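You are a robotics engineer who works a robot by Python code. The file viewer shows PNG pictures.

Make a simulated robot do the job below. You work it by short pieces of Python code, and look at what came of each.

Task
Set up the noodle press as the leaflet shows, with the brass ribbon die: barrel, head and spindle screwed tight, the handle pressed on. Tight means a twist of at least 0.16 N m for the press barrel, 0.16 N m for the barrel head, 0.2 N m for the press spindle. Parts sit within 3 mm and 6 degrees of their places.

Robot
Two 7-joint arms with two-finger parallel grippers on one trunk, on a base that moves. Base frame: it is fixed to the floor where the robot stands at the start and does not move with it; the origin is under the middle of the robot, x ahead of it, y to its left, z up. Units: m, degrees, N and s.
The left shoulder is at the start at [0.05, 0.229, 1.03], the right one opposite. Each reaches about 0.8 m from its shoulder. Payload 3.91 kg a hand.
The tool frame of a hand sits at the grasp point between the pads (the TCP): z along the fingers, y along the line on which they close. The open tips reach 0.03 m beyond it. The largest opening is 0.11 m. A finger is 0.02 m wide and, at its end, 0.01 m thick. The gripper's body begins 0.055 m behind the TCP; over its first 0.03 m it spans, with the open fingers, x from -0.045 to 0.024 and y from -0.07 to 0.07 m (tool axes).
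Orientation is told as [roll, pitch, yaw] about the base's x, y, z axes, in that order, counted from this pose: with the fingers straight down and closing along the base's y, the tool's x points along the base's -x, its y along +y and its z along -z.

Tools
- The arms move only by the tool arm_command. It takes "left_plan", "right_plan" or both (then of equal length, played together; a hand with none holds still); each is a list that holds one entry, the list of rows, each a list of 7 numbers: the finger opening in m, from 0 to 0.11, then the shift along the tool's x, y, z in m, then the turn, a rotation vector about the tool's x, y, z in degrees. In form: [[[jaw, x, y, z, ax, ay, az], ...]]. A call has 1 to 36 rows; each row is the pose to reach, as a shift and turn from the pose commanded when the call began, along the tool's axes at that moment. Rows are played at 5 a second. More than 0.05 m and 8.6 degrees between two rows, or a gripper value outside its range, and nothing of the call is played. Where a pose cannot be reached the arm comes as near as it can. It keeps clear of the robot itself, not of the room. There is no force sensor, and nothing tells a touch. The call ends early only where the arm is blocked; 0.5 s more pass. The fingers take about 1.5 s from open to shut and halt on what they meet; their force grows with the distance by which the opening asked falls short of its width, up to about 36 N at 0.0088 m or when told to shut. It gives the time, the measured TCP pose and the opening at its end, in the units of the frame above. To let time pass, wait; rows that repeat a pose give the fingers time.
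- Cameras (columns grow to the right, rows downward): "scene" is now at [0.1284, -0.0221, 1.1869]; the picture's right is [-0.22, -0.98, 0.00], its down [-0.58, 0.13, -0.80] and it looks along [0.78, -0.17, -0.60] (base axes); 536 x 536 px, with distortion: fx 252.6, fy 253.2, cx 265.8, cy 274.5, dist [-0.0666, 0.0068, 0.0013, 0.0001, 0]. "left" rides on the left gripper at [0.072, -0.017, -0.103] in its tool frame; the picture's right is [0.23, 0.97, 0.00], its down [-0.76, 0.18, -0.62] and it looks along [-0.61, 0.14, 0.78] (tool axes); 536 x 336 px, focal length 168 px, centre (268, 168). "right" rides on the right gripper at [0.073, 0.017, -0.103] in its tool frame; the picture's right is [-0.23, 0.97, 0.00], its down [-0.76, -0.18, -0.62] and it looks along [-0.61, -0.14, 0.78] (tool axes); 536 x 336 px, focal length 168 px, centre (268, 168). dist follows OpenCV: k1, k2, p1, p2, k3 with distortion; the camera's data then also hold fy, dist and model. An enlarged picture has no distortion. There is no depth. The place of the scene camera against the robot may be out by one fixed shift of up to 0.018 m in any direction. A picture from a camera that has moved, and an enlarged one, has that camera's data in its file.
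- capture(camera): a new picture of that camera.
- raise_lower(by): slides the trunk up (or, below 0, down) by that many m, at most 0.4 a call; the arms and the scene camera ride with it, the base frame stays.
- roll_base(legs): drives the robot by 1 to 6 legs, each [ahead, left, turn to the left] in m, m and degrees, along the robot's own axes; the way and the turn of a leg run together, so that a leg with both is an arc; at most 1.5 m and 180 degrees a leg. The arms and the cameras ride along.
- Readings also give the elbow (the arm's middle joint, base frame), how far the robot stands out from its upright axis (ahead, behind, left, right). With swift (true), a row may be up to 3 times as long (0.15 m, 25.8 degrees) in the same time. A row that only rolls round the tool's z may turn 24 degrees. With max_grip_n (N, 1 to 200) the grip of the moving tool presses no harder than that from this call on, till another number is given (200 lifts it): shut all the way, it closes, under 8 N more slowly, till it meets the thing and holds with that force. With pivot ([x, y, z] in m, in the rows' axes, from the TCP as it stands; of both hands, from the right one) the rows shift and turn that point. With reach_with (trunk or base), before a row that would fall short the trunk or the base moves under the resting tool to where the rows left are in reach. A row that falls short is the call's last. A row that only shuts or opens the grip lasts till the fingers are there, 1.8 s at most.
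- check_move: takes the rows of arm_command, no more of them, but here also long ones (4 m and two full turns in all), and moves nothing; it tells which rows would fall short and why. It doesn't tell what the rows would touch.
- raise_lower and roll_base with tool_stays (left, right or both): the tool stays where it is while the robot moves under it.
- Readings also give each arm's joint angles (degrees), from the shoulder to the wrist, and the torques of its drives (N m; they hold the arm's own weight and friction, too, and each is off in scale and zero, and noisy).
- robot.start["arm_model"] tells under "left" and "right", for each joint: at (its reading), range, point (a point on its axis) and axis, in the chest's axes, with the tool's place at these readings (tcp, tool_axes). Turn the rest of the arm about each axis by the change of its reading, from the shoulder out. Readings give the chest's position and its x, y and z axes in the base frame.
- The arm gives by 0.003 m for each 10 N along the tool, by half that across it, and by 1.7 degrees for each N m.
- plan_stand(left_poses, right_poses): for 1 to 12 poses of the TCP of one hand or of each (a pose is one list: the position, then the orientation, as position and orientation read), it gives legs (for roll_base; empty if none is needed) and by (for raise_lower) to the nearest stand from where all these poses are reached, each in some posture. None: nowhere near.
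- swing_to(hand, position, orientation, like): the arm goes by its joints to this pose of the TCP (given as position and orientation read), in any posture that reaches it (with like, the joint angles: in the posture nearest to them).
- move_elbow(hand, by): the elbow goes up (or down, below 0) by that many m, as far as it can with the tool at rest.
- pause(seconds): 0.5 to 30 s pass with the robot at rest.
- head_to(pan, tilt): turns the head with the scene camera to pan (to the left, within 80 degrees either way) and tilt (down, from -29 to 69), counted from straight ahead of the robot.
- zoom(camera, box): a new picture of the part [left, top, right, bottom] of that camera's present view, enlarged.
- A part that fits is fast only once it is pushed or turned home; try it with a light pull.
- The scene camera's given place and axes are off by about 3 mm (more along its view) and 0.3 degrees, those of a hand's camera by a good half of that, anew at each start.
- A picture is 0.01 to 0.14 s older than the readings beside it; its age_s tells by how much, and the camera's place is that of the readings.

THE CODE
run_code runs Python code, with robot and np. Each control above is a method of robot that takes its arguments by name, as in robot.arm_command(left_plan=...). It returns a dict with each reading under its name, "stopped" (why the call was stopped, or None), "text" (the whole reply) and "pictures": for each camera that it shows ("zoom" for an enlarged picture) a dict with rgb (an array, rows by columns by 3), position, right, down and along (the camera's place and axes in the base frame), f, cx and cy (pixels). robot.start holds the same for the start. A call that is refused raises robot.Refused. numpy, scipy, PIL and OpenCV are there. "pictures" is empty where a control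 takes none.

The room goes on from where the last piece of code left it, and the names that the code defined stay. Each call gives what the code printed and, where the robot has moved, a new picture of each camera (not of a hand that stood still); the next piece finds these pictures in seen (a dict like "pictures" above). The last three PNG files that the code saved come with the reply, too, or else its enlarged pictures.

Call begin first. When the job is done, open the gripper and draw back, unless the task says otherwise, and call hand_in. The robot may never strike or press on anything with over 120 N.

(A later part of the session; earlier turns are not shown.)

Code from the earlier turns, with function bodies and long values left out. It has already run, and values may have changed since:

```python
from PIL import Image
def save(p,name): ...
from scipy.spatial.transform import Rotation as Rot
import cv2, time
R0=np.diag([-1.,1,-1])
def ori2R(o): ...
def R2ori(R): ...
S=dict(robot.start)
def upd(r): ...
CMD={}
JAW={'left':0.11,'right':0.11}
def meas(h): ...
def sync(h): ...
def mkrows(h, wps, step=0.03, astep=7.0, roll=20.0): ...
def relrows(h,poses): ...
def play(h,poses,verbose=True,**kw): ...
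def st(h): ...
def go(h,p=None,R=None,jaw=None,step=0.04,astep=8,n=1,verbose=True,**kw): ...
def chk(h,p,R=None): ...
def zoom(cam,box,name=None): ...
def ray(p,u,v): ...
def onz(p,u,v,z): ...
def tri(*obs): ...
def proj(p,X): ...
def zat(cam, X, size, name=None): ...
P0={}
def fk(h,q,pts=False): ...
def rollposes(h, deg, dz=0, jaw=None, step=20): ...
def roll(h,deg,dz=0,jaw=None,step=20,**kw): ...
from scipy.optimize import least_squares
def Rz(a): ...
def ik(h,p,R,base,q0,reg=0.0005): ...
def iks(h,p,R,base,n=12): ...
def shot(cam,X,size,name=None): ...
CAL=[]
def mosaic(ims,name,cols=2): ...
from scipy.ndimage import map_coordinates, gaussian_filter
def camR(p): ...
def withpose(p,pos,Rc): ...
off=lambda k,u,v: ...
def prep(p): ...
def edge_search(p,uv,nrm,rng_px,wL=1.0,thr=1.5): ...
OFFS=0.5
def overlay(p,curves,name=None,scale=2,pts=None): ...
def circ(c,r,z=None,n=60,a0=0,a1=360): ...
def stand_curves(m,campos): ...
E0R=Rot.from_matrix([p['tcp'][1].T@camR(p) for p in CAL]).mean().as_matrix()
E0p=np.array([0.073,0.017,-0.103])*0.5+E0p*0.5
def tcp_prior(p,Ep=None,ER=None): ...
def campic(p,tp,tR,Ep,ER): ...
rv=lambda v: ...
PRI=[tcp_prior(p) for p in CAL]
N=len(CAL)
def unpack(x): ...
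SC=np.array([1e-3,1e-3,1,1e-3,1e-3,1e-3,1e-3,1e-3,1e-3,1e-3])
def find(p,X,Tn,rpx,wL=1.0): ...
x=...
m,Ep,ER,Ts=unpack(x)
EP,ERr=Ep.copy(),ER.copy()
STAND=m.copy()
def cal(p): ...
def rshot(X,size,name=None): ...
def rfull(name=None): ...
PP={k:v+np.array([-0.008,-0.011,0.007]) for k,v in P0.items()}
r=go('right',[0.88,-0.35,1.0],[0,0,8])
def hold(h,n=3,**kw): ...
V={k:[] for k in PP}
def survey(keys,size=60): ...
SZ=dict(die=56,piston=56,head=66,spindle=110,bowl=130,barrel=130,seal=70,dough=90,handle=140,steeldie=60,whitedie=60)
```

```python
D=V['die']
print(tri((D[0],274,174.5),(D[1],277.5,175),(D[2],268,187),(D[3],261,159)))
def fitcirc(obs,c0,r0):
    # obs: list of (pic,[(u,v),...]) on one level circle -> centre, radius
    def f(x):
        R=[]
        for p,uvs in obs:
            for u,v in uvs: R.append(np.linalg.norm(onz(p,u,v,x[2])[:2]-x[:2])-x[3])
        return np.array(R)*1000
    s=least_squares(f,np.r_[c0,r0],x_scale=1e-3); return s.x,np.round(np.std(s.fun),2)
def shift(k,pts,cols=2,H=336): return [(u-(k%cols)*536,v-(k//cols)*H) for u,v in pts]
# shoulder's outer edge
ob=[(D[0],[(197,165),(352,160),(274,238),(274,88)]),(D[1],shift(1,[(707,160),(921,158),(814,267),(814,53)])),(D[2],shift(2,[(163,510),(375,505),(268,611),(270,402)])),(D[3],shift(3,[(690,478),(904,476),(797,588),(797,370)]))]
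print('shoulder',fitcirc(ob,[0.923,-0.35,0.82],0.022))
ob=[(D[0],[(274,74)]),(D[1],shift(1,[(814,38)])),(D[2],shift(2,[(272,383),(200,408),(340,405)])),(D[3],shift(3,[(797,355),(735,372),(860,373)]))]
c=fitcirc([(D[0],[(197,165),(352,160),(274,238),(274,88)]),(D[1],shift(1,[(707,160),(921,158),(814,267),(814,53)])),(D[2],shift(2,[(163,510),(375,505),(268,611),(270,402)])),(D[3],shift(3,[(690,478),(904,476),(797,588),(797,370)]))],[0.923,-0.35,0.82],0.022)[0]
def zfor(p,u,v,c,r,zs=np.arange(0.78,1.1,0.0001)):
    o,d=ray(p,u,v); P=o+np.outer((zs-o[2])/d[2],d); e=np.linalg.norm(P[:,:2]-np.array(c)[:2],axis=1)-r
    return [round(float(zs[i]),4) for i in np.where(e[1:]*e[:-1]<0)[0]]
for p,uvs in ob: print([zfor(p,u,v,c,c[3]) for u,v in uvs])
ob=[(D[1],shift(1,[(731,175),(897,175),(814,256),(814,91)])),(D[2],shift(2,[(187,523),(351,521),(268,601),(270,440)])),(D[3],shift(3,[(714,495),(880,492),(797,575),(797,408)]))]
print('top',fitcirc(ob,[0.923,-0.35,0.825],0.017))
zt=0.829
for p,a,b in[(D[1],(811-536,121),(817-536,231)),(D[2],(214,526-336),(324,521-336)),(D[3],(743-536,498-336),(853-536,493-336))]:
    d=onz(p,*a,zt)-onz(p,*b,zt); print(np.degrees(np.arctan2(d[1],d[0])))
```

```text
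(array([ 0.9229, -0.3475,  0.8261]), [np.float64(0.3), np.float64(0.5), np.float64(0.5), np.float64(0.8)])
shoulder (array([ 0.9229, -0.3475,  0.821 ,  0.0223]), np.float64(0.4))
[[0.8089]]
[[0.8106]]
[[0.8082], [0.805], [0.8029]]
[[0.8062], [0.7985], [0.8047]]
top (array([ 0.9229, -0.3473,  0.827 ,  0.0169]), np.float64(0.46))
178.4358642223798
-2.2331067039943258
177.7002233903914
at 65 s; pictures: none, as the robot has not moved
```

```python
go('right',jaw=0.11,n=1)
F1=cal(dict(zoom('right',[180,100,370,219]),cam='right',tcp=meas('right'))); w1=S['right_width']
go('right',jaw=0.04,n=2); 
F2=cal(dict(zoom('right',[220,105,315,165]),cam='right',tcp=meas('right'))); w2=S['right_width']
def tipmodel(p,w):
    P=[]
    for s in(-1,1):
        for x in np.linspace(-.01,.01,9): P.append([x,s*w/2,0.03])
        for zz in np.linspace(0,.03,7): P+= [[-.01,s*w/2,zz],[.01,s*w/2,zz]]
    return p['tp']+np.array(P)@p['tR'].T
mosaic([overlay(F1,[tipmodel(F1,w1)]),overlay(F2,[tipmodel(F2,w2)])],'m1.png',1)
```

```text
right t 64.8 pos [ 0.9222 -0.351   0.9301] ori [-0.3, 0.1, -82.0] w 0.1102 err mm [-0.8 -1.   0.1] rot [0.1 0.3 0. ] q [54.1, 83.9, -74.3, 80.4, 89.9, -69.8, 118.2]
right t 66.2 pos [ 0.9223 -0.351   0.9301] ori [-0.3, 0.1, -82.0] w 0.0402 err mm [-0.7 -1.   0.1] rot [0.1 0.3 0. ] q [54.1, 83.9, -74.3, 80.4, 89.9, -69.8, 118.2]
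at 66 s; pictures: scene, right, m1.png
```

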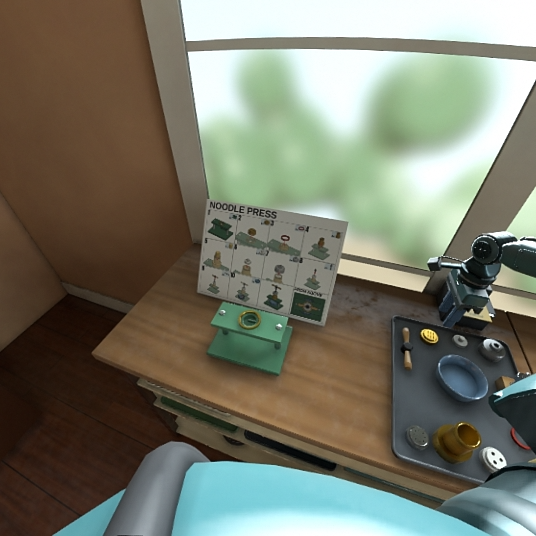

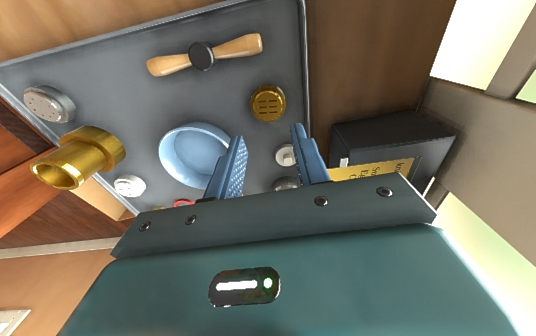

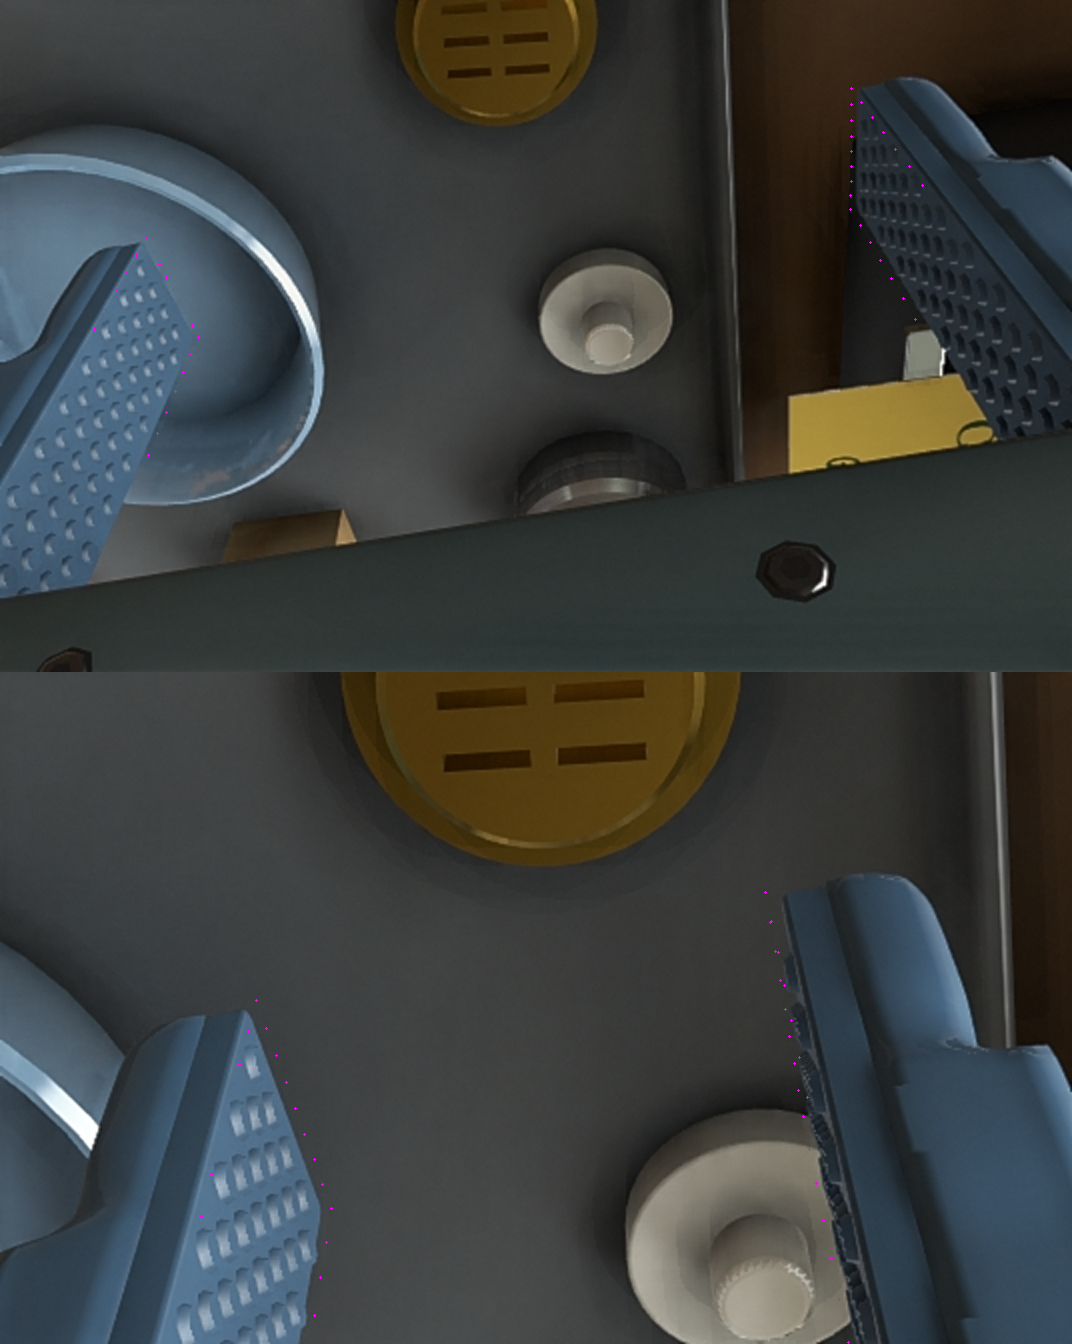

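```python
DIE=np.array([0.9229,-0.3474,0.807])
go('right',jaw=0.062); roll('right',90)
go('right',[DIE[0],DIE[1],0.875],[0,0,8],step=0.02); hold('right')
go('right',[DIE[0],DIE[1],0.8455],step=0.008); hold('right')
p=rshot(DIE+[0,0,0.015],90)
def die_curves(c): return [circ(c,0.0223,c[2]+0.014),circ(c,0.0169,c[2]+0.020),circ(c,0.0223,c[2])]
overlay(p,die_curves(DIE),'m1.png'); print(p['tp'])
```

```text
right t 67.0 pos [ 0.9223 -0.351   0.9301] ori [-0.3, 0.1, -82.0] w 0.0626 err mm [-0.7 -1.   0.1] rot [0.1 0.3 0. ] q [54.1, 83.9, -74.3, 80.4, 89.9, -69.8, 118.2]
right t 68.5 pos [ 0.9234 -0.3502  0.9296] ori [0.2, 0.0, 8.4] w 0.0626 err mm [ 0.4 -0.2 -0.4] rot [0.2 0.  0.4] q [51.0, 83.7, -71.0, 80.4, 89.5, -69.8, 27.9]
right t 69.4 pos [ 0.9241 -0.3485  0.8744] ori [0.1, 0.1, 8.1] w 0.0626 err mm [ 1.2 -1.1 -0.6] rot [0.1 0.1 0.1] q [46.5, 78.7, -72.9, 74.4, 89.3, -63.2, 26.7]
right t 70.2 pos [ 0.9243 -0.3481  0.8747] ori [0.1, 0.0, 8.1] w 0.0626 err mm [ 1.4 -0.7 -0.3] rot [0.1 0.  0.1] q [46.5, 78.7, -72.8, 74.5, 89.2, -63.1, 26.8]
right t 71.5 pos [ 0.9227 -0.349   0.846 ] ori [0.1, 0.0, 8.1] w 0.0626 err mm [-0.2 -1.6  0.5] rot [0.1 0.  0.1] q [48.3, 76.0, -79.3, 71.1, 90.8, -58.6, 26.0]
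right t 72.2 pos [ 0.9227 -0.3489  0.8459] ori [0.1, 0.0, 8.1] w 0.0626 err mm [-0.2 -1.5  0.4] rot [0.1 0.  0.1] q [48.3, 76.0, -79.3, 71.1, 90.7, -58.6, 26.0]
[ 0.923  -0.3491  0.8459]
at 72 s; pictures: scene, right, m1.png
```

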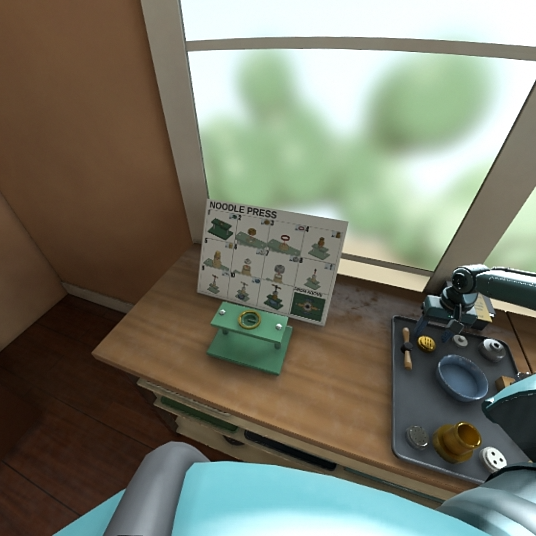

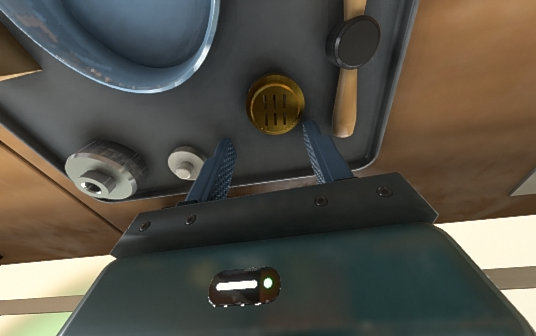

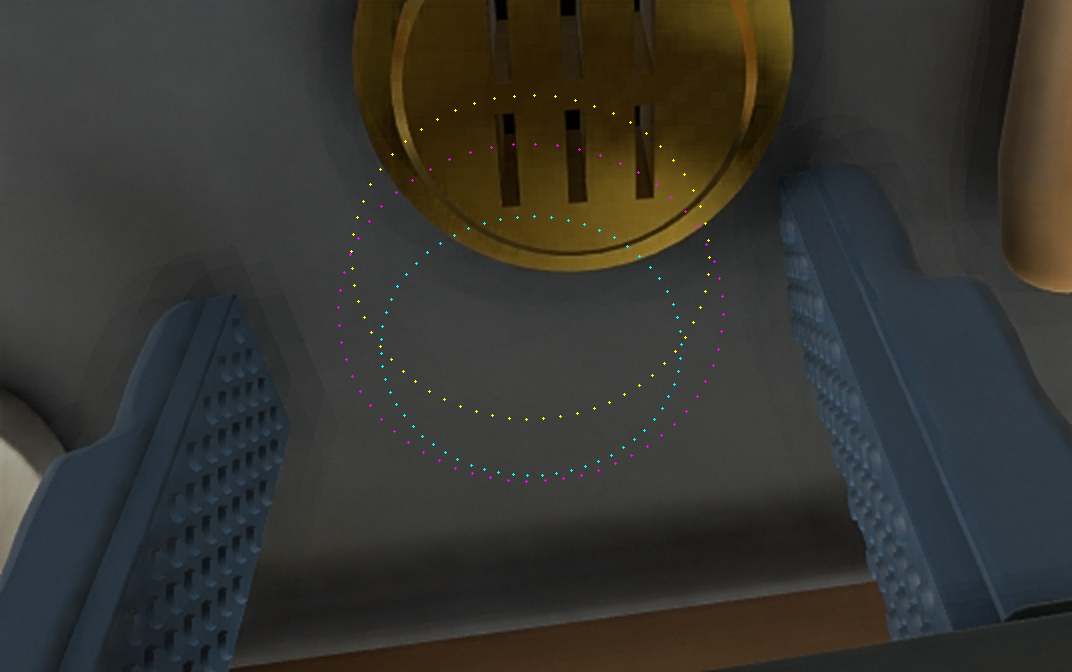

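```python
p1=rshot(DIE+[-0.028,0,0.015],90)
go('right',[DIE[0],DIE[1],0.89],step=0.02); hold('right')
p2=rshot(DIE+[-0.028,0,0.015],70)
pf=rfull()
print(onz(p1,*proj(p1,DIE+[-0.028,0,0.02])[0],0.827))
mosaic([p1,p2],'m1.png')
```

```text
right t 73.3 pos [ 0.9228 -0.347   0.8906] ori [0.1, 0.0, 8.1] w 0.0626 err mm [-0.1  0.4  0.6] rot [0.1 0.  0.1] q [51.3, 80.5, -76.7, 77.0, 89.7, -64.3, 28.0]
right t 73.9 pos [ 0.923  -0.3468  0.8903] ori [0.1, 0.0, 8.1] w 0.0626 err mm [0.1 0.6 0.3] rot [0.1 0.  0.1] q [51.4, 80.4, -76.7, 76.9, 89.7, -64.3, 27.9]
[ 0.8949 -0.3474  0.827 ]
at 74 s; pictures: scene, right, m1.png
```

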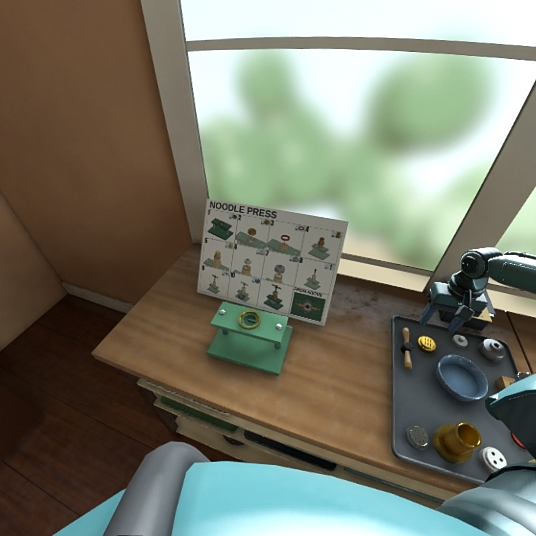

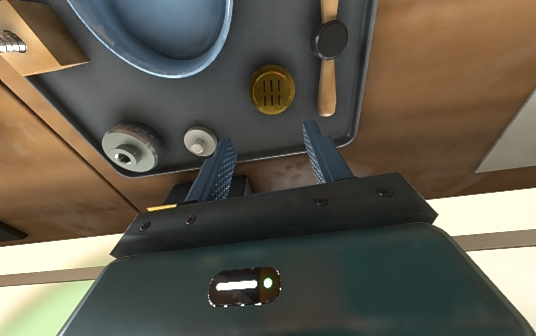

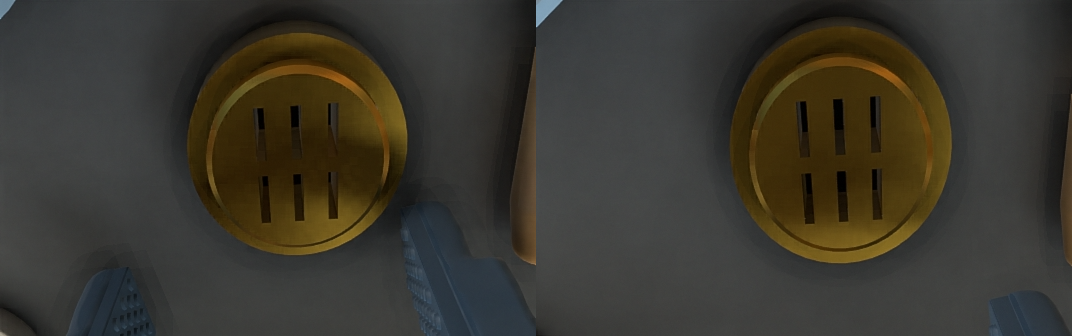

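```python
a=onz(p1,297.5,165,0.827); b=onz(p2,841-536,162,0.827); print(a,b)
DIE=np.array([(a[0]+b[0])/2,(a[1]+b[1])/2,0.807])
go('right',[DIE[0],DIE[1],0.88],step=0.01); hold('right',2)
go('right',[DIE[0],DIE[1],0.8455],step=0.008); hold('right')
p=rshot(DIE+[0,0,0.015],90)
overlay(p,die_curves(DIE),'m1.png'); print(p['tp'],DIE)
```

```text
[ 0.8933 -0.3407  0.827 ] [ 0.8937 -0.3398  0.827 ]
right t 75.1 pos [ 0.8943 -0.3394  0.8809] ori [0.1, 0.0, 8.1] w 0.0626 err mm [0.8 0.8 0.9] rot [0.1 0.  0.1] q [49.0, 83.0, -77.9, 84.5, 87.8, -61.0, 33.7]
right t 75.6 pos [ 0.8943 -0.3396  0.8808] ori [0.1, 0.0, 8.1] w 0.0626 err mm [0.8 0.6 0.8] rot [0.1 0.  0.1] q [49.0, 83.0, -77.8, 84.4, 87.9, -61.1, 33.6]
right t 77.0 pos [ 0.895  -0.3407  0.8452] ori [0.1, 0.1, 8.1] w 0.0626 err mm [ 1.5 -0.5 -0.3] rot [0.1 0.1 0.1] q [46.0, 79.3, -79.0, 79.8, 87.9, -56.7, 32.5]
right t 77.6 pos [ 0.8948 -0.3403  0.8455] ori [0.1, 0.0, 8.1] w 0.0626 err mm [ 1.3 -0.1  0. ] rot [0.1 0.  0.1] q [46.0, 79.3, -79.0, 79.9, 87.8, -56.8, 32.6]
[ 0.8941 -0.3404  0.8467] [ 0.8935 -0.3402  0.807 ]
at 78 s; pictures: scene, right, m1.png
```

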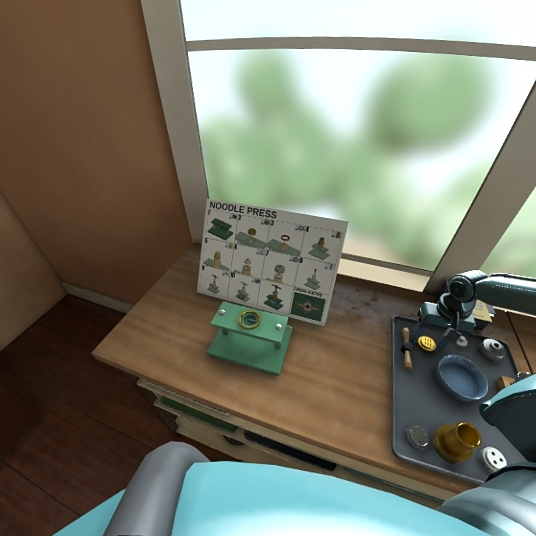

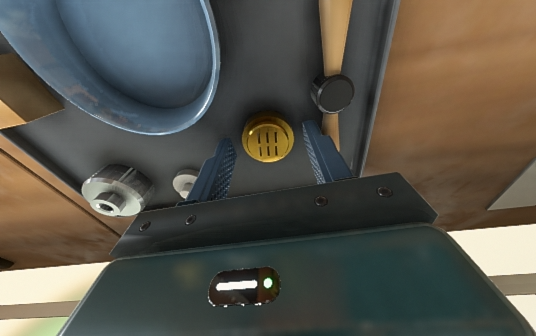

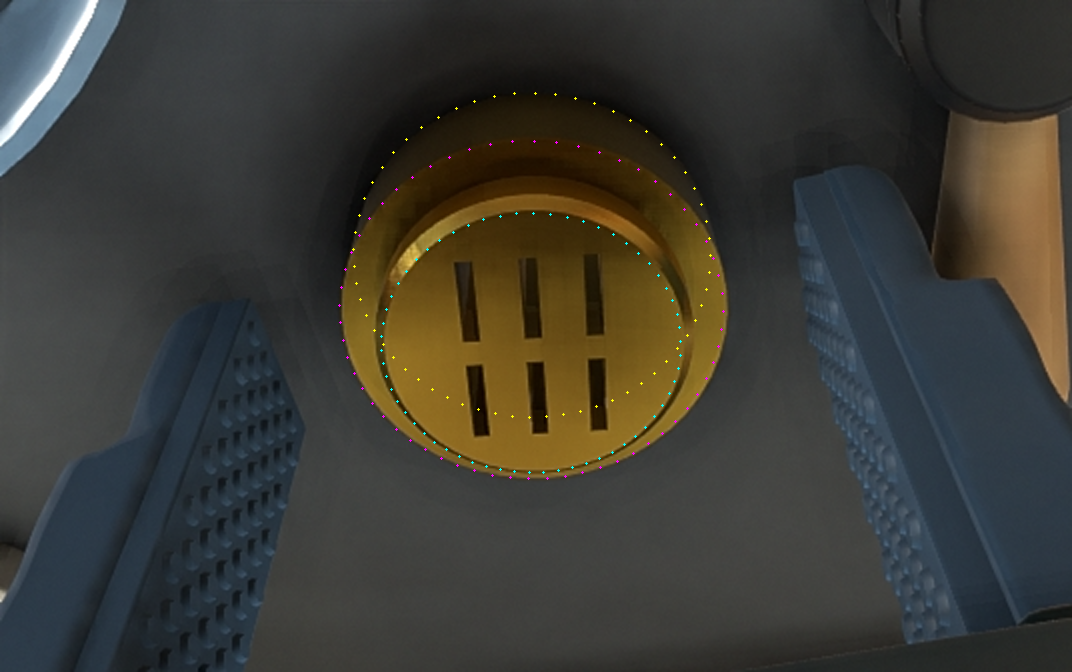

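```python
go('right',jaw=0.0,n=2,max_grip_n=20); hold('right',3)
pg=rshot(DIE+[0,0,0.015],90)
go('right',CMD['right'][0]+[0,0,0.02],step=0.007)
go('right',[DIE[0],DIE[1],0.98],step=0.03); hold('right',2)
def intool(p):
    # the same picture with its camera placed in a frame tied to the tool: origin at the TCP, z up (x=-tool x, y=tool y, z=-tool z)
    return withpose(p,R0@EP,R0@ERr)
def toolshot(c,size,name=None):
    q=intool(dict(f=168.,cx=268.,cy=168.)); u,v=proj(q,np.array(c,float))[0]; h=size/2
    p=dict(zoom('right',[u-h,v-h,u+h,v+h],name),cam='right',tcp=meas('right'),cmd=CMD['right']); return cal(p)
ph=toolshot([0,0,-0.024],90)
def fit_edges(pics,curvef,x0,prior,rpxs=(5,3,2),wL=1.0,thr=1.5):
    # curvef(x,pic)->(X,Tn); x in mm
    x=np.array(x0,float); x0=x.copy(); prior=np.array(prior,float)
    for rpx in rpxs:
        obs=[]
        for p in pics:
            X,Tn=curvef(x,p); uv=proj(p,X); t=proj(p,X+Tn*1e-4)-uv; t/=np.linalg.norm(t,axis=1)[:,None]; n=np.stack([-t[:,1],t[:,0]],1)
            e,ok=edge_search(p,uv,n,rpx,wL,thr); obs.append((e,n,ok))
        def f(x,raw=False):
            R=np.concatenate([((proj(p,curvef(x,p)[0])-e)*n).sum(1)[ok] for p,(e,n,ok) in zip(pics,obs)])
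            if raw: return R
            r=R/0.5
            return np.r_[0.5*np.sign(r)*np.sqrt(2*np.log1p(r*r/2)),(x-x0)/prior]
        x=least_squares(f,x,max_nfev=20).x
    R=f(x,True); return x,(len(R),round(float(np.median(np.abs(R))),2))
def rings(c,spec,n=60):
    X=[];Tn=[]
    for s in spec:
        r,dz=s[:2]; a0,a1=s[2:4] if len(s)>2 else (0,360)
        P=circ([c[0],c[1]],r,c[2]+dz,max(6,int(n*(a1-a0)/360)),a0,a1); X.append(P); d=P[:,:2]-np.array(c[:2]); Tn.append(np.stack([-d[:,1],d[:,0],0*d[:,0]],1)/r)
    return np.vstack(X),np.vstack(Tn)
dspec=[(0.0223,0.014),(0.0169,0.020,110,250),(0.0223,0,130,230)]
for q in(pg,ph):
    q=intool(q); x,e=fit_edges([q],lambda x,p:rings(x/1000,dspec),[-0.6,0,-39],[2,2,0.7]); print(x,e)
overlay(q,[rings(x/1000,dspec)[0]],'m1.png')
```

```text
right t 79.2 pos [ 0.8949 -0.3402  0.8457] ori [0.1, 0.0, 8.1] w 0.0439 err mm [1.4 0.  0.2] rot [0.1 0.  0.1] q [46.0, 79.3, -79.0, 80.0, 87.7, -56.8, 32.7]
right t 79.9 pos [ 0.8949 -0.3402  0.8457] ori [0.1, 0.0, 8.1] w 0.0439 err mm [1.4 0.  0.2] rot [0.1 0.  0.1] q [46.0, 79.3, -79.0, 80.0, 87.7, -56.8, 32.7]
right t 80.9 pos [ 0.8933 -0.3398  0.8645] ori [0.1, 0.0, 8.1] w 0.0439 err mm [-0.2  0.4 -1. ] rot [0.1 0.  0.1] q [47.2, 81.5, -77.8, 82.8, 87.7, -59.3, 33.4]
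right t 82.3 pos [ 0.895  -0.3399  0.9799] ori [0.1, 0.0, 8.1] w 0.0439 err mm [ 1.5  0.3 -0.1] rot [0.1 0.  0.1] q [54.3, 90.4, -69.0, 92.6, 89.7, -75.3, 34.4]
right t 82.7 pos [ 0.8949 -0.34    0.9795] ori [0.1, 0.0, 8.1] w 0.0439 err mm [ 1.4  0.2 -0.5] rot [0.1 0.  0.1] q [54.3, 90.4, -69.1, 92.6, 89.7, -75.2, 34.4]
[ -1.3076   0.3166 -39.0477] (91, 0.17)
[ -1.1635   0.3305 -39.1652] (98, 0.23)
at 83 s; pictures: scene, right, m1.png
```

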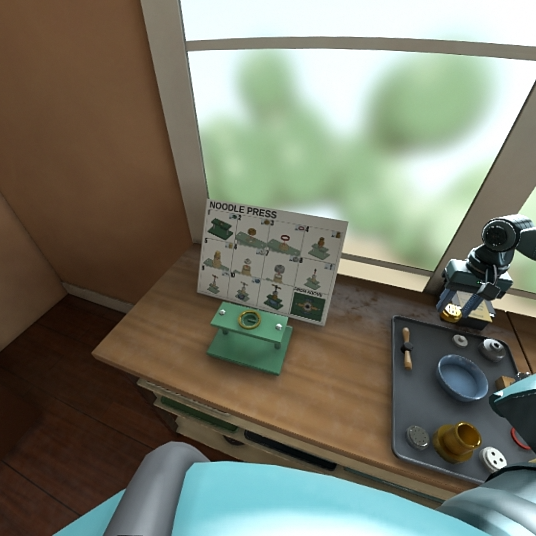

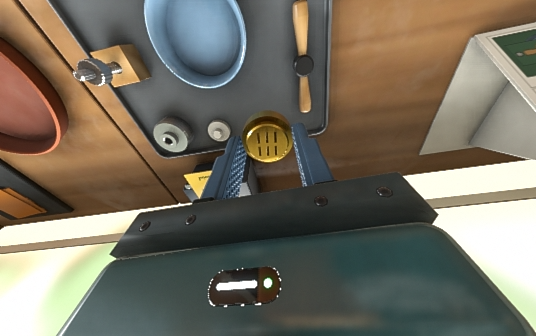

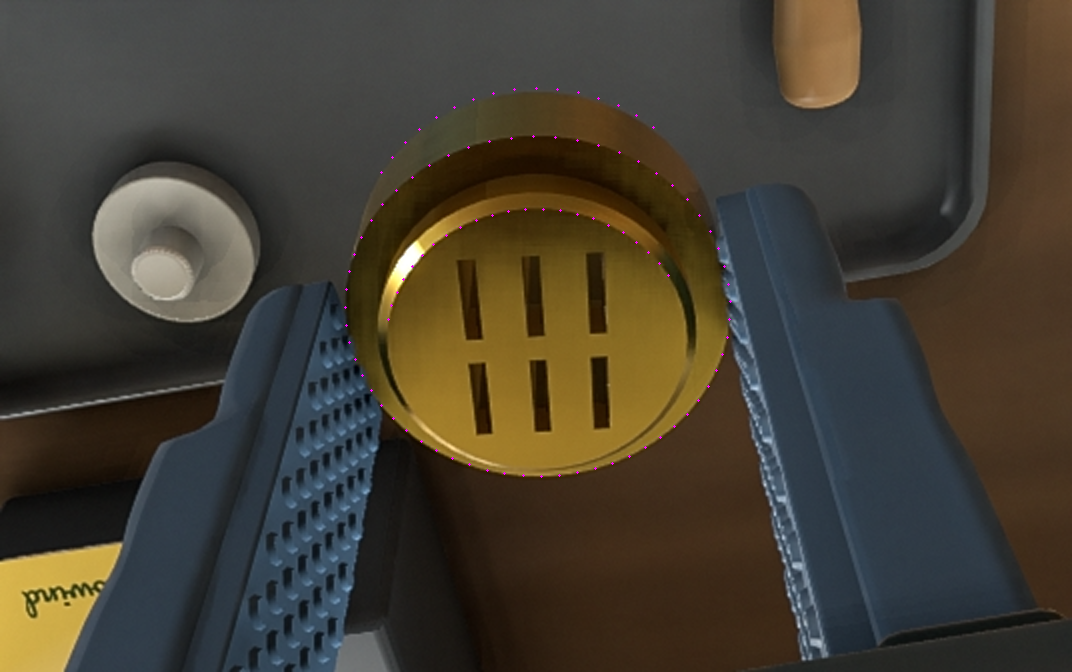

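```python
HELD=np.array([-1.2,0.3,-39.1])/1000
AX=STAND[:2].copy(); ZP=STAND[3]
def green_at(p,uv):
    lab=prep(p); a=map_coordinates(lab[...,1],[uv[:,1],uv[:,0]],order=1,mode='nearest')-128
    return a<-8
def locate(p,ring=True,show=None,extra=None):
    # true tool pose from the stand's edges; p is a calibrated right-hand picture
    tp,tR=p['tp'],p['tR']; x=np.zeros(6)
    X,Tn,kind=stand_curves(STAND,p['position'])
    if not ring: X,Tn,kind=X[kind==0],Tn[kind==0],kind[kind==0]
    c=np.r_[STAND[:2],0]
    pose=lambda x:campic(p,tp+x[:3]/1000,rv(x[3:])@tR,EP,ERr)
    k=p['f']/435
    for rpx in(7*k,4*k,2.5):
        q=pose(x); e,n,ok=find(q,X,Tn,rpx,0.4)
        ok&=green_at(p,e+3*n)|green_at(p,e-3*n)
        def f(x):
            r=((proj(pose(x),X)-e)*n).sum(1)[ok]/0.5
            return np.r_[0.5*np.sign(r)*np.sqrt(2*np.log1p(r*r/2)),x[:3]/0.8,x[3:]/0.08]
        x=least_squares(f,x,max_nfev=20).x
    q=pose(x); q['tp'],q['tR']=tp+x[:3]/1000,rv(x[3:])@tR
    r=((proj(q,X)-e)*n).sum(1)[ok]
    print('  locate: corr',np.round(x,2),'n',ok.sum(),'med',round(np.median(np.abs(r)),2),'tcp',q['tp'],np.round(R2ori(q['tR']),2))
    if show: overlay(q,[X[ok]]+(extra(q) if extra else []),show)
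    return q
def heldpos(q,H=None): return q['tp']+q['tR']@R0@(HELD if H is None else H)
def target(yaw,zb,H=None):
    return np.r_[AX,zb]-Rz(yaw)@(HELD if H is None else H)
go('right',[0.75,-0.15,1.0],[0,0,50],step=0.035)
go('right',target(107.4,0.95),[0,0,107.4],step=0.035)
go('right',target(107.4,0.910),step=0.012); hold('right')
q=locate(rshot(np.r_[AX,ZP],150),show='m1.png'); print('die - axis mm',(heldpos(q)-np.r_[AX,ZP])*1000)
s=shot('scene',np.r_[AX,ZP+0.01]+[0.002,0.009,-0.005],50,'z1.png')
```

```text
right t 84.7 pos [ 0.7493 -0.152   1.0005] ori [-0.2, 0.0, 50.2] w 0.0439 err mm [-0.7 -2.   0.5] rot [-0.1 -0.2  0.2] q [64.4, 72.1, -72.1, 121.1, 79.9, -88.4, 37.9]
right t 86.7 pos [0.7162 0.1027 0.9908] ori [-0.4, 0.0, 107.3] w 0.0439 err mm [ 1.9 -0.7  1.7] rot [ 0.1 -0.4 -0.1] q [73.9, 23.7, -78.5, 83.0, 74.5, -92.8, -9.6]
right t 88.0 pos [0.7151 0.1039 0.9491] ori [-0.2, 0.0, 107.6] w 0.0439 err mm [0.8 0.5 0. ] rot [ 0.1 -0.2  0.2] q [70.1, 23.1, -80.1, 80.9, 71.5, -88.9, -10.8]
right t 88.7 pos [0.7152 0.1037 0.9493] ori [-0.2, 0.0, 107.6] w 0.0439 err mm [0.9 0.3 0.2] rot [ 0.1 -0.2  0.2] q [70.2, 23.1, -80.1, 81.0, 71.6, -88.9, -10.9]
  locate: corr [-0.02  0.52  0.44 -0.01  0.    0.  ] n 78 med 0.18 tcp [0.7155 0.1033 0.95  ] [ -0.21   0.   107.58]
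die - axis mm [ 1.2595 -0.0137 12.2694]
at 89 s; pictures: scene, right, m1.png, z1.png
```

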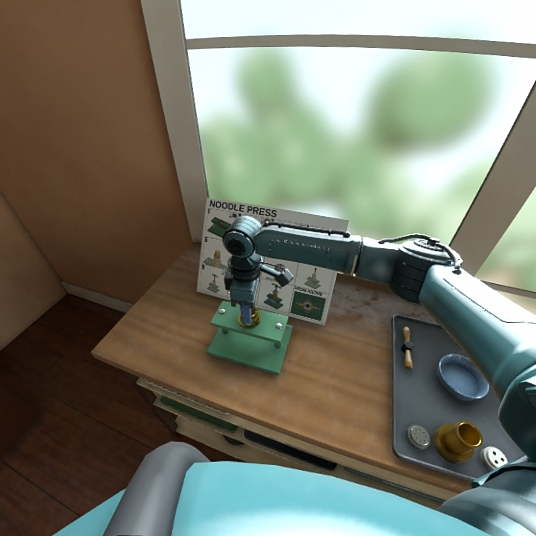

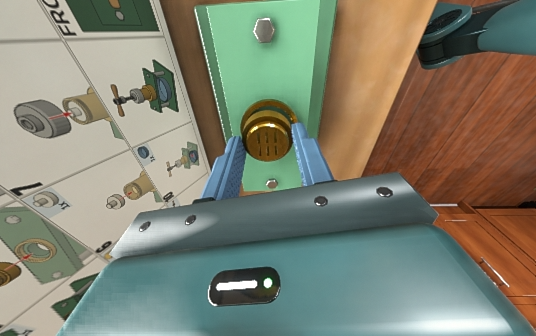

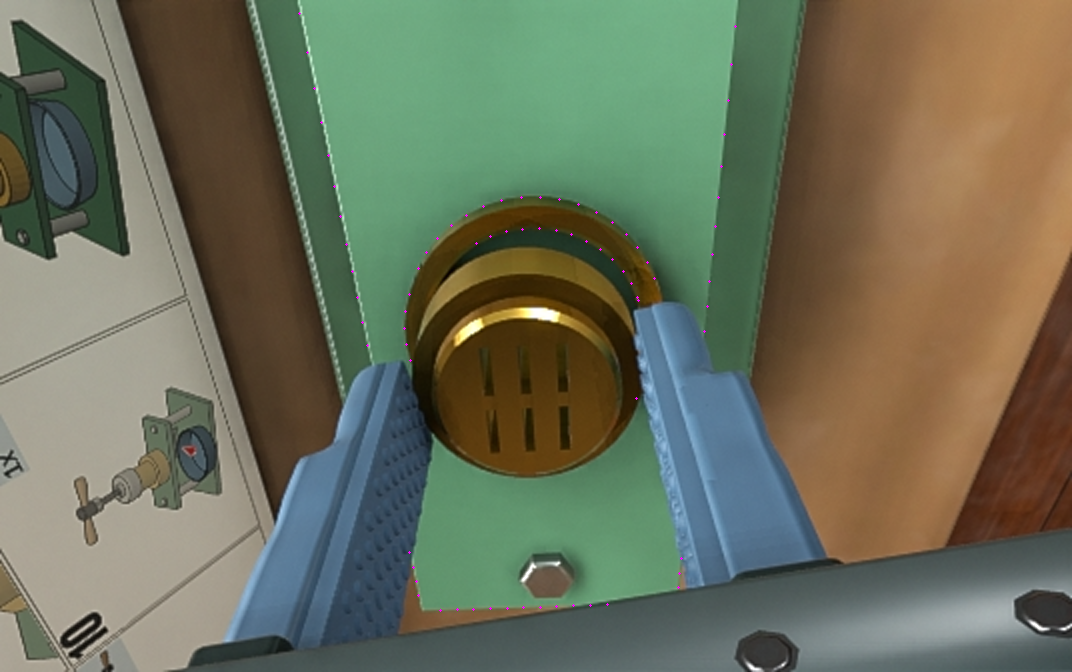

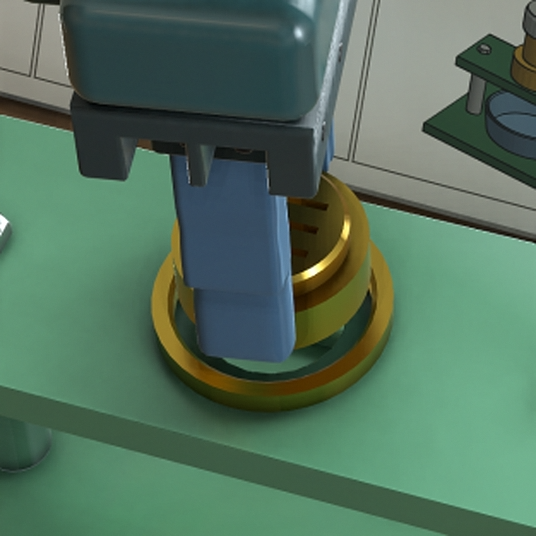

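```python
def nudge(d,h='right',step=0.004,n=2,verbose=False):
    go(h,CMD[h][0]+np.array(d,float)/1000,step=step,verbose=False); return hold(h,n,verbose=verbose)
def offs(ring=True,show=None,size=150):
    q=locate(rshot(np.r_[AX,ZP],size),ring=ring,show=show); e=(heldpos(q)-np.r_[AX,ZP])*1000; print('held - axis mm',np.round(e,2),'cmd z',round(CMD['right'][0][2],4),'tq',S['right_joint torques']); return e
nudge([-1.2,0,-4.5]); e=offs()
if np.linalg.norm(e[:2])>0.4: nudge([-e[0],-e[1],0]); e=offs()
nudge([0,0,-4],step=0.002); e=offs(show='m1.png')
```

```text
locate: corr [ 0.01  0.73 -0.63 -0.01  0.01 -0.01] n 67 med 0.22 tcp [0.7141 0.1036 0.9457] [ -0.19  -0.01 107.6 ]
held - axis mm [-0.11  0.26  8.  ] cmd z 0.9446 tq [14.61, 0.27, 6.48, 2.71, 0.02, 0.12, 0.09]
  locate: corr [ 1.02 -0.08  0.98 -0.   -0.01 -0.  ] n 57 med 0.25 tcp [0.7143 0.1036 0.9417] [ -0.21   0.02 107.61]
held - axis mm [0.14 0.28 3.93] cmd z 0.9406 tq [14.32, -0.1, 6.45, 2.57, 0.0, 0.14, 0.05]
at 91 s; pictures: scene, right, m1.png
```

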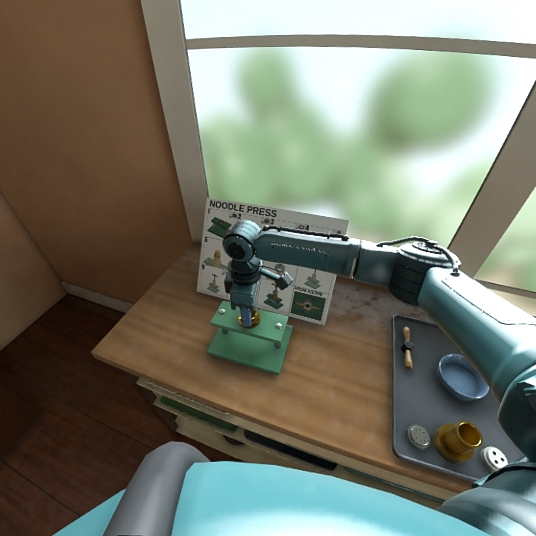

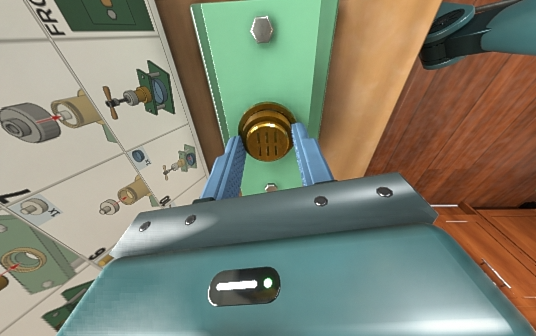

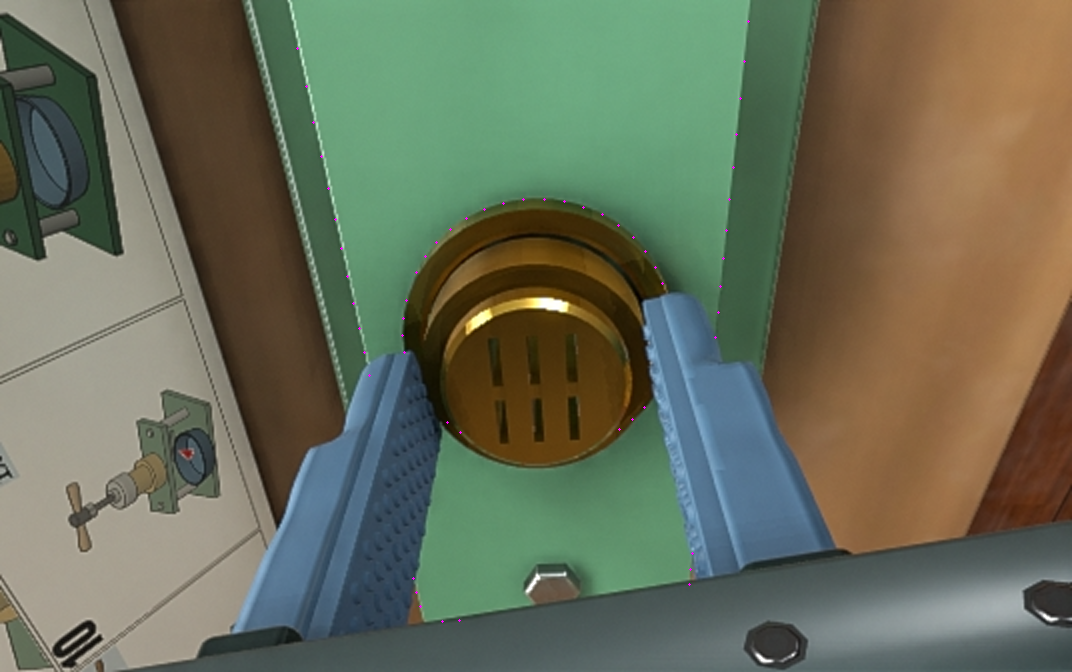

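```python
for i in range(3):
    nudge([0,0,-2],step=0.002); e=offs()
st('right')
```

```text
locate: corr [ 0.35  0.3  -0.32 -0.02 -0.   -0.01] n 60 med 0.34 tcp [0.7137 0.1032 0.9399] [ -0.18   0.01 107.53]
held - axis mm [-0.54 -0.19  2.15] cmd z 0.9386 tq [14.16, -0.02, 6.51, 2.52, 0.01, 0.16, 0.09]
  locate: corr [-0.21 -0.3   0.39 -0.03  0.   -0.01] n 60 med 0.36 tcp [0.7137 0.1032 0.9379] [ -0.22   0.02 107.56]
held - axis mm [-0.5  -0.14  0.22] cmd z 0.9366 tq [14.66, -0.28, 6.33, 2.64, 0.01, 0.2, 0.12]
  locate: corr [-0.1   0.3   0.2  -0.02  0.   -0.01] n 60 med 0.34 tcp [0.7136 0.1037 0.938 ] [ -0.18   0.04 107.58]
held - axis mm [-0.58  0.33  0.24] cmd z 0.9346 tq [12.79, -0.75, 5.26, 2.94, 0.28, 0.53, 0.13]
right t 94.1 pos [0.7135 0.1032 0.9373] ori [-0.2, 0.0, 107.6] w 0.0439 err mm [ 0.4 -0.2  2.7] rot [ 0.1 -0.2  0.2] q [69.8, 22.7, -81.7, 80.2, 71.5, -87.1, -10.8]
at 94 s; pictures: scene, right, 203_zoom.png, 207_zoom.png, 211_zoom.png
```

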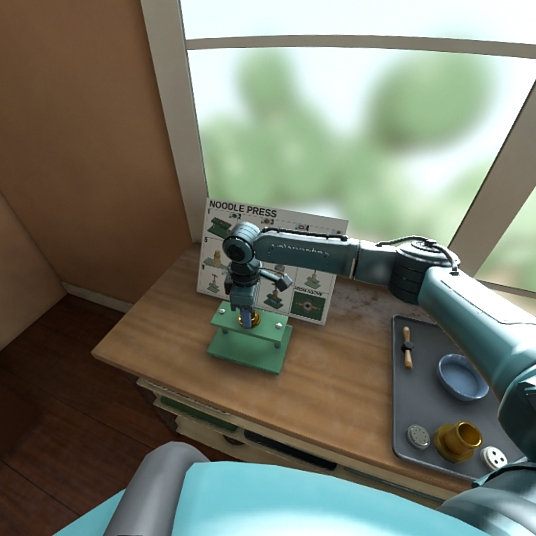

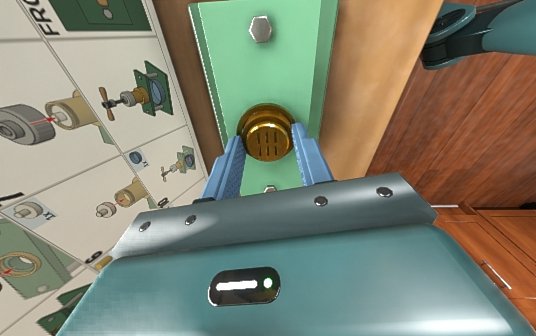

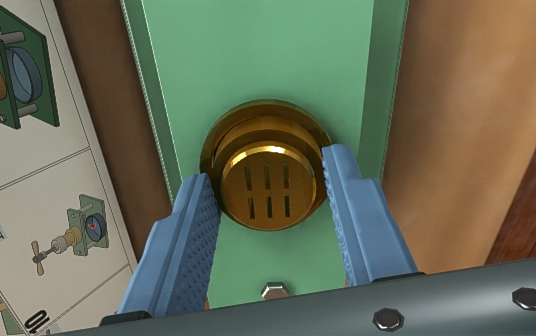

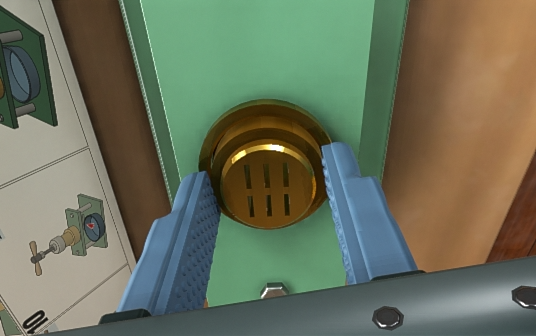

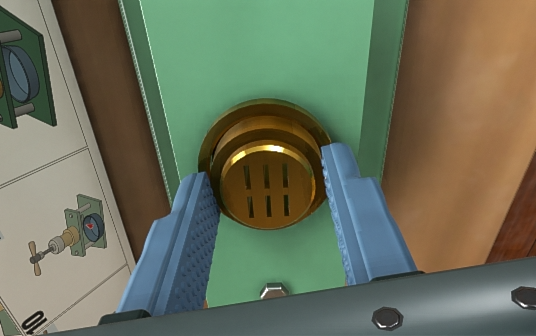

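```python
nudge([0,0,1.5]); go('right',jaw=0.062,n=2); go('right',CMD['right'][0]+[0,0,0.04],step=0.01); hold('right',2)
q=locate(rshot(np.r_[AX,ZP],110))
x,e=fit_edges([q],lambda x,p:rings(x/1000,[(0.0223,0.014),(0.0169,0.020)]),np.r_[AX,ZP]*1000,[2,2,1]); print(x-np.r_[AX,ZP]*1000,e)
overlay(q,die_curves(x/1000)[:2],'m1.png')
go('right',CMD['right'][0]+[0,0,0.04],jaw=0.09)
go('right',[0.75,-0.15,1.02],[0,0,50],step=0.035)
r=go('right',[0.76,-0.46,0.98],[0,0,8],step=0.035); hold('right',2); print(r['text'])
survey(['seal','barrel','dough','spindle','bowl'],SZ)
mosaic([V[k][-1] for k in['seal','barrel','dough','spindle']],'m2.png')
```

```text
right t 96.0 pos [0.7136 0.1042 0.9365] ori [-0.1, 0.0, 107.6] w 0.062 err mm [0.5 0.8 0.4] rot [ 0.  -0.1  0.2] q [69.7, 22.8, -81.7, 80.2, 71.4, -87.0, -10.8]
right t 97.3 pos [0.7135 0.1033 0.9764] ori [-0.2, -0.1, 107.6] w 0.062 err mm [ 0.4 -0.1  0.3] rot [ 0.2 -0.2  0.2] q [72.7, 23.5, -79.4, 82.7, 73.7, -91.3, -9.7]
right t 97.8 pos [0.714  0.1033 0.9766] ori [-0.2, 0.0, 107.6] w 0.062 err mm [ 0.9 -0.1  0.5] rot [ 0.1 -0.2  0.2] q [72.8, 23.5, -79.4, 82.6, 73.8, -91.3, -9.8]
  locate: corr [-0.28  0.69 -0.2  -0.01  0.01  0.01] n 90 med 0.28 tcp [0.7141 0.1037 0.9763] [ -0.14  -0.01 107.57]
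[-0.3423 -0.1943  1.9448] (107, 0.39)
right t 98.8 pos [0.713  0.1041 1.0151] ori [-0.2, 0.0, 107.6] w 0.0897 err mm [-0.1  0.7 -1. ] rot [ 0.1 -0.2  0.2] q [75.9, 23.6, -77.1, 84.2, 76.2, -95.6, -8.9]
right t 101.0 pos [ 0.7484 -0.1493  1.0206] ori [-0.2, 0.1, 50.0] w 0.0897 err mm [-1.6  0.7  0.6] rot [-0.2 -0.1  0. ] q [64.5, 71.8, -68.4, 121.6, 81.9, -91.8, 38.4]
right t 103.3 pos [ 0.761  -0.4607  0.9807] ori [0.1, -0.2, 7.8] w 0.0897 err mm [ 1.  -0.7  0.7] rot [ 0.1 -0.2 -0.2] q [57.6, 121.7, -89.4, 115.8, 93.8, -58.2, 25.7]
right t 103.7 pos [ 0.7611 -0.4602  0.9807] ori [0.0, -0.2, 7.8] w 0.0897 err mm [ 1.1 -0.2  0.7] rot [ 0.  -0.2 -0.2] q [57.6, 121.6, -89.3, 115.9, 93.6, -58.3, 25.8]
t: 103.3
left_position: [0.3187, 0.3245, 1.3192]
left_orientation: [0.1, -0.2, -84.6]
left_width: 0.1098
left_joint angles: [155.3, 61.9, -121.0, 103.1, -55.7, 111.0, 94.7]
left_joint torques: [7.84, -7.35, 5.85, -3.4, 0.17, -0.04, -0.07]
left_elbow: [0.0421, 0.3054, 1.3891]
right_position: [0.761, -0.4607, 0.9807]
right_orientation: [0.1, -0.2, 7.8]
right_width: 0.0897
right_joint angles: [57.6, 121.7, -89.4, 115.8, 93.8, -58.2, 25.7]
right_joint torques: [-1.14, 6.08, 5.11, -0.01, -0.04, 0.1, 0.07]
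right_elbow: [0.5368, -0.5861, 1.326]
right joints allow a turn about the tool's z of: [150.0, -190.0]
trunk travel left (down, up): [-0.467, 0.036]
robot x, y, heading: [0.2658, -0.1559, 40.3]
stands out: [0.414, 0.295, 0.564, 0.614]
chest position: [0.2662, -0.1544, 1.2486]
chest axes: [[0.7631, 0.6463, 0.0001], [-0.6463, 0.7631, -0.0001], [-0.0001, 0.0, 1.0]]
head pan, tilt: [-15.1, 42.1]
at 104 s; pictures: scene, right, m1.png, m2.png
```

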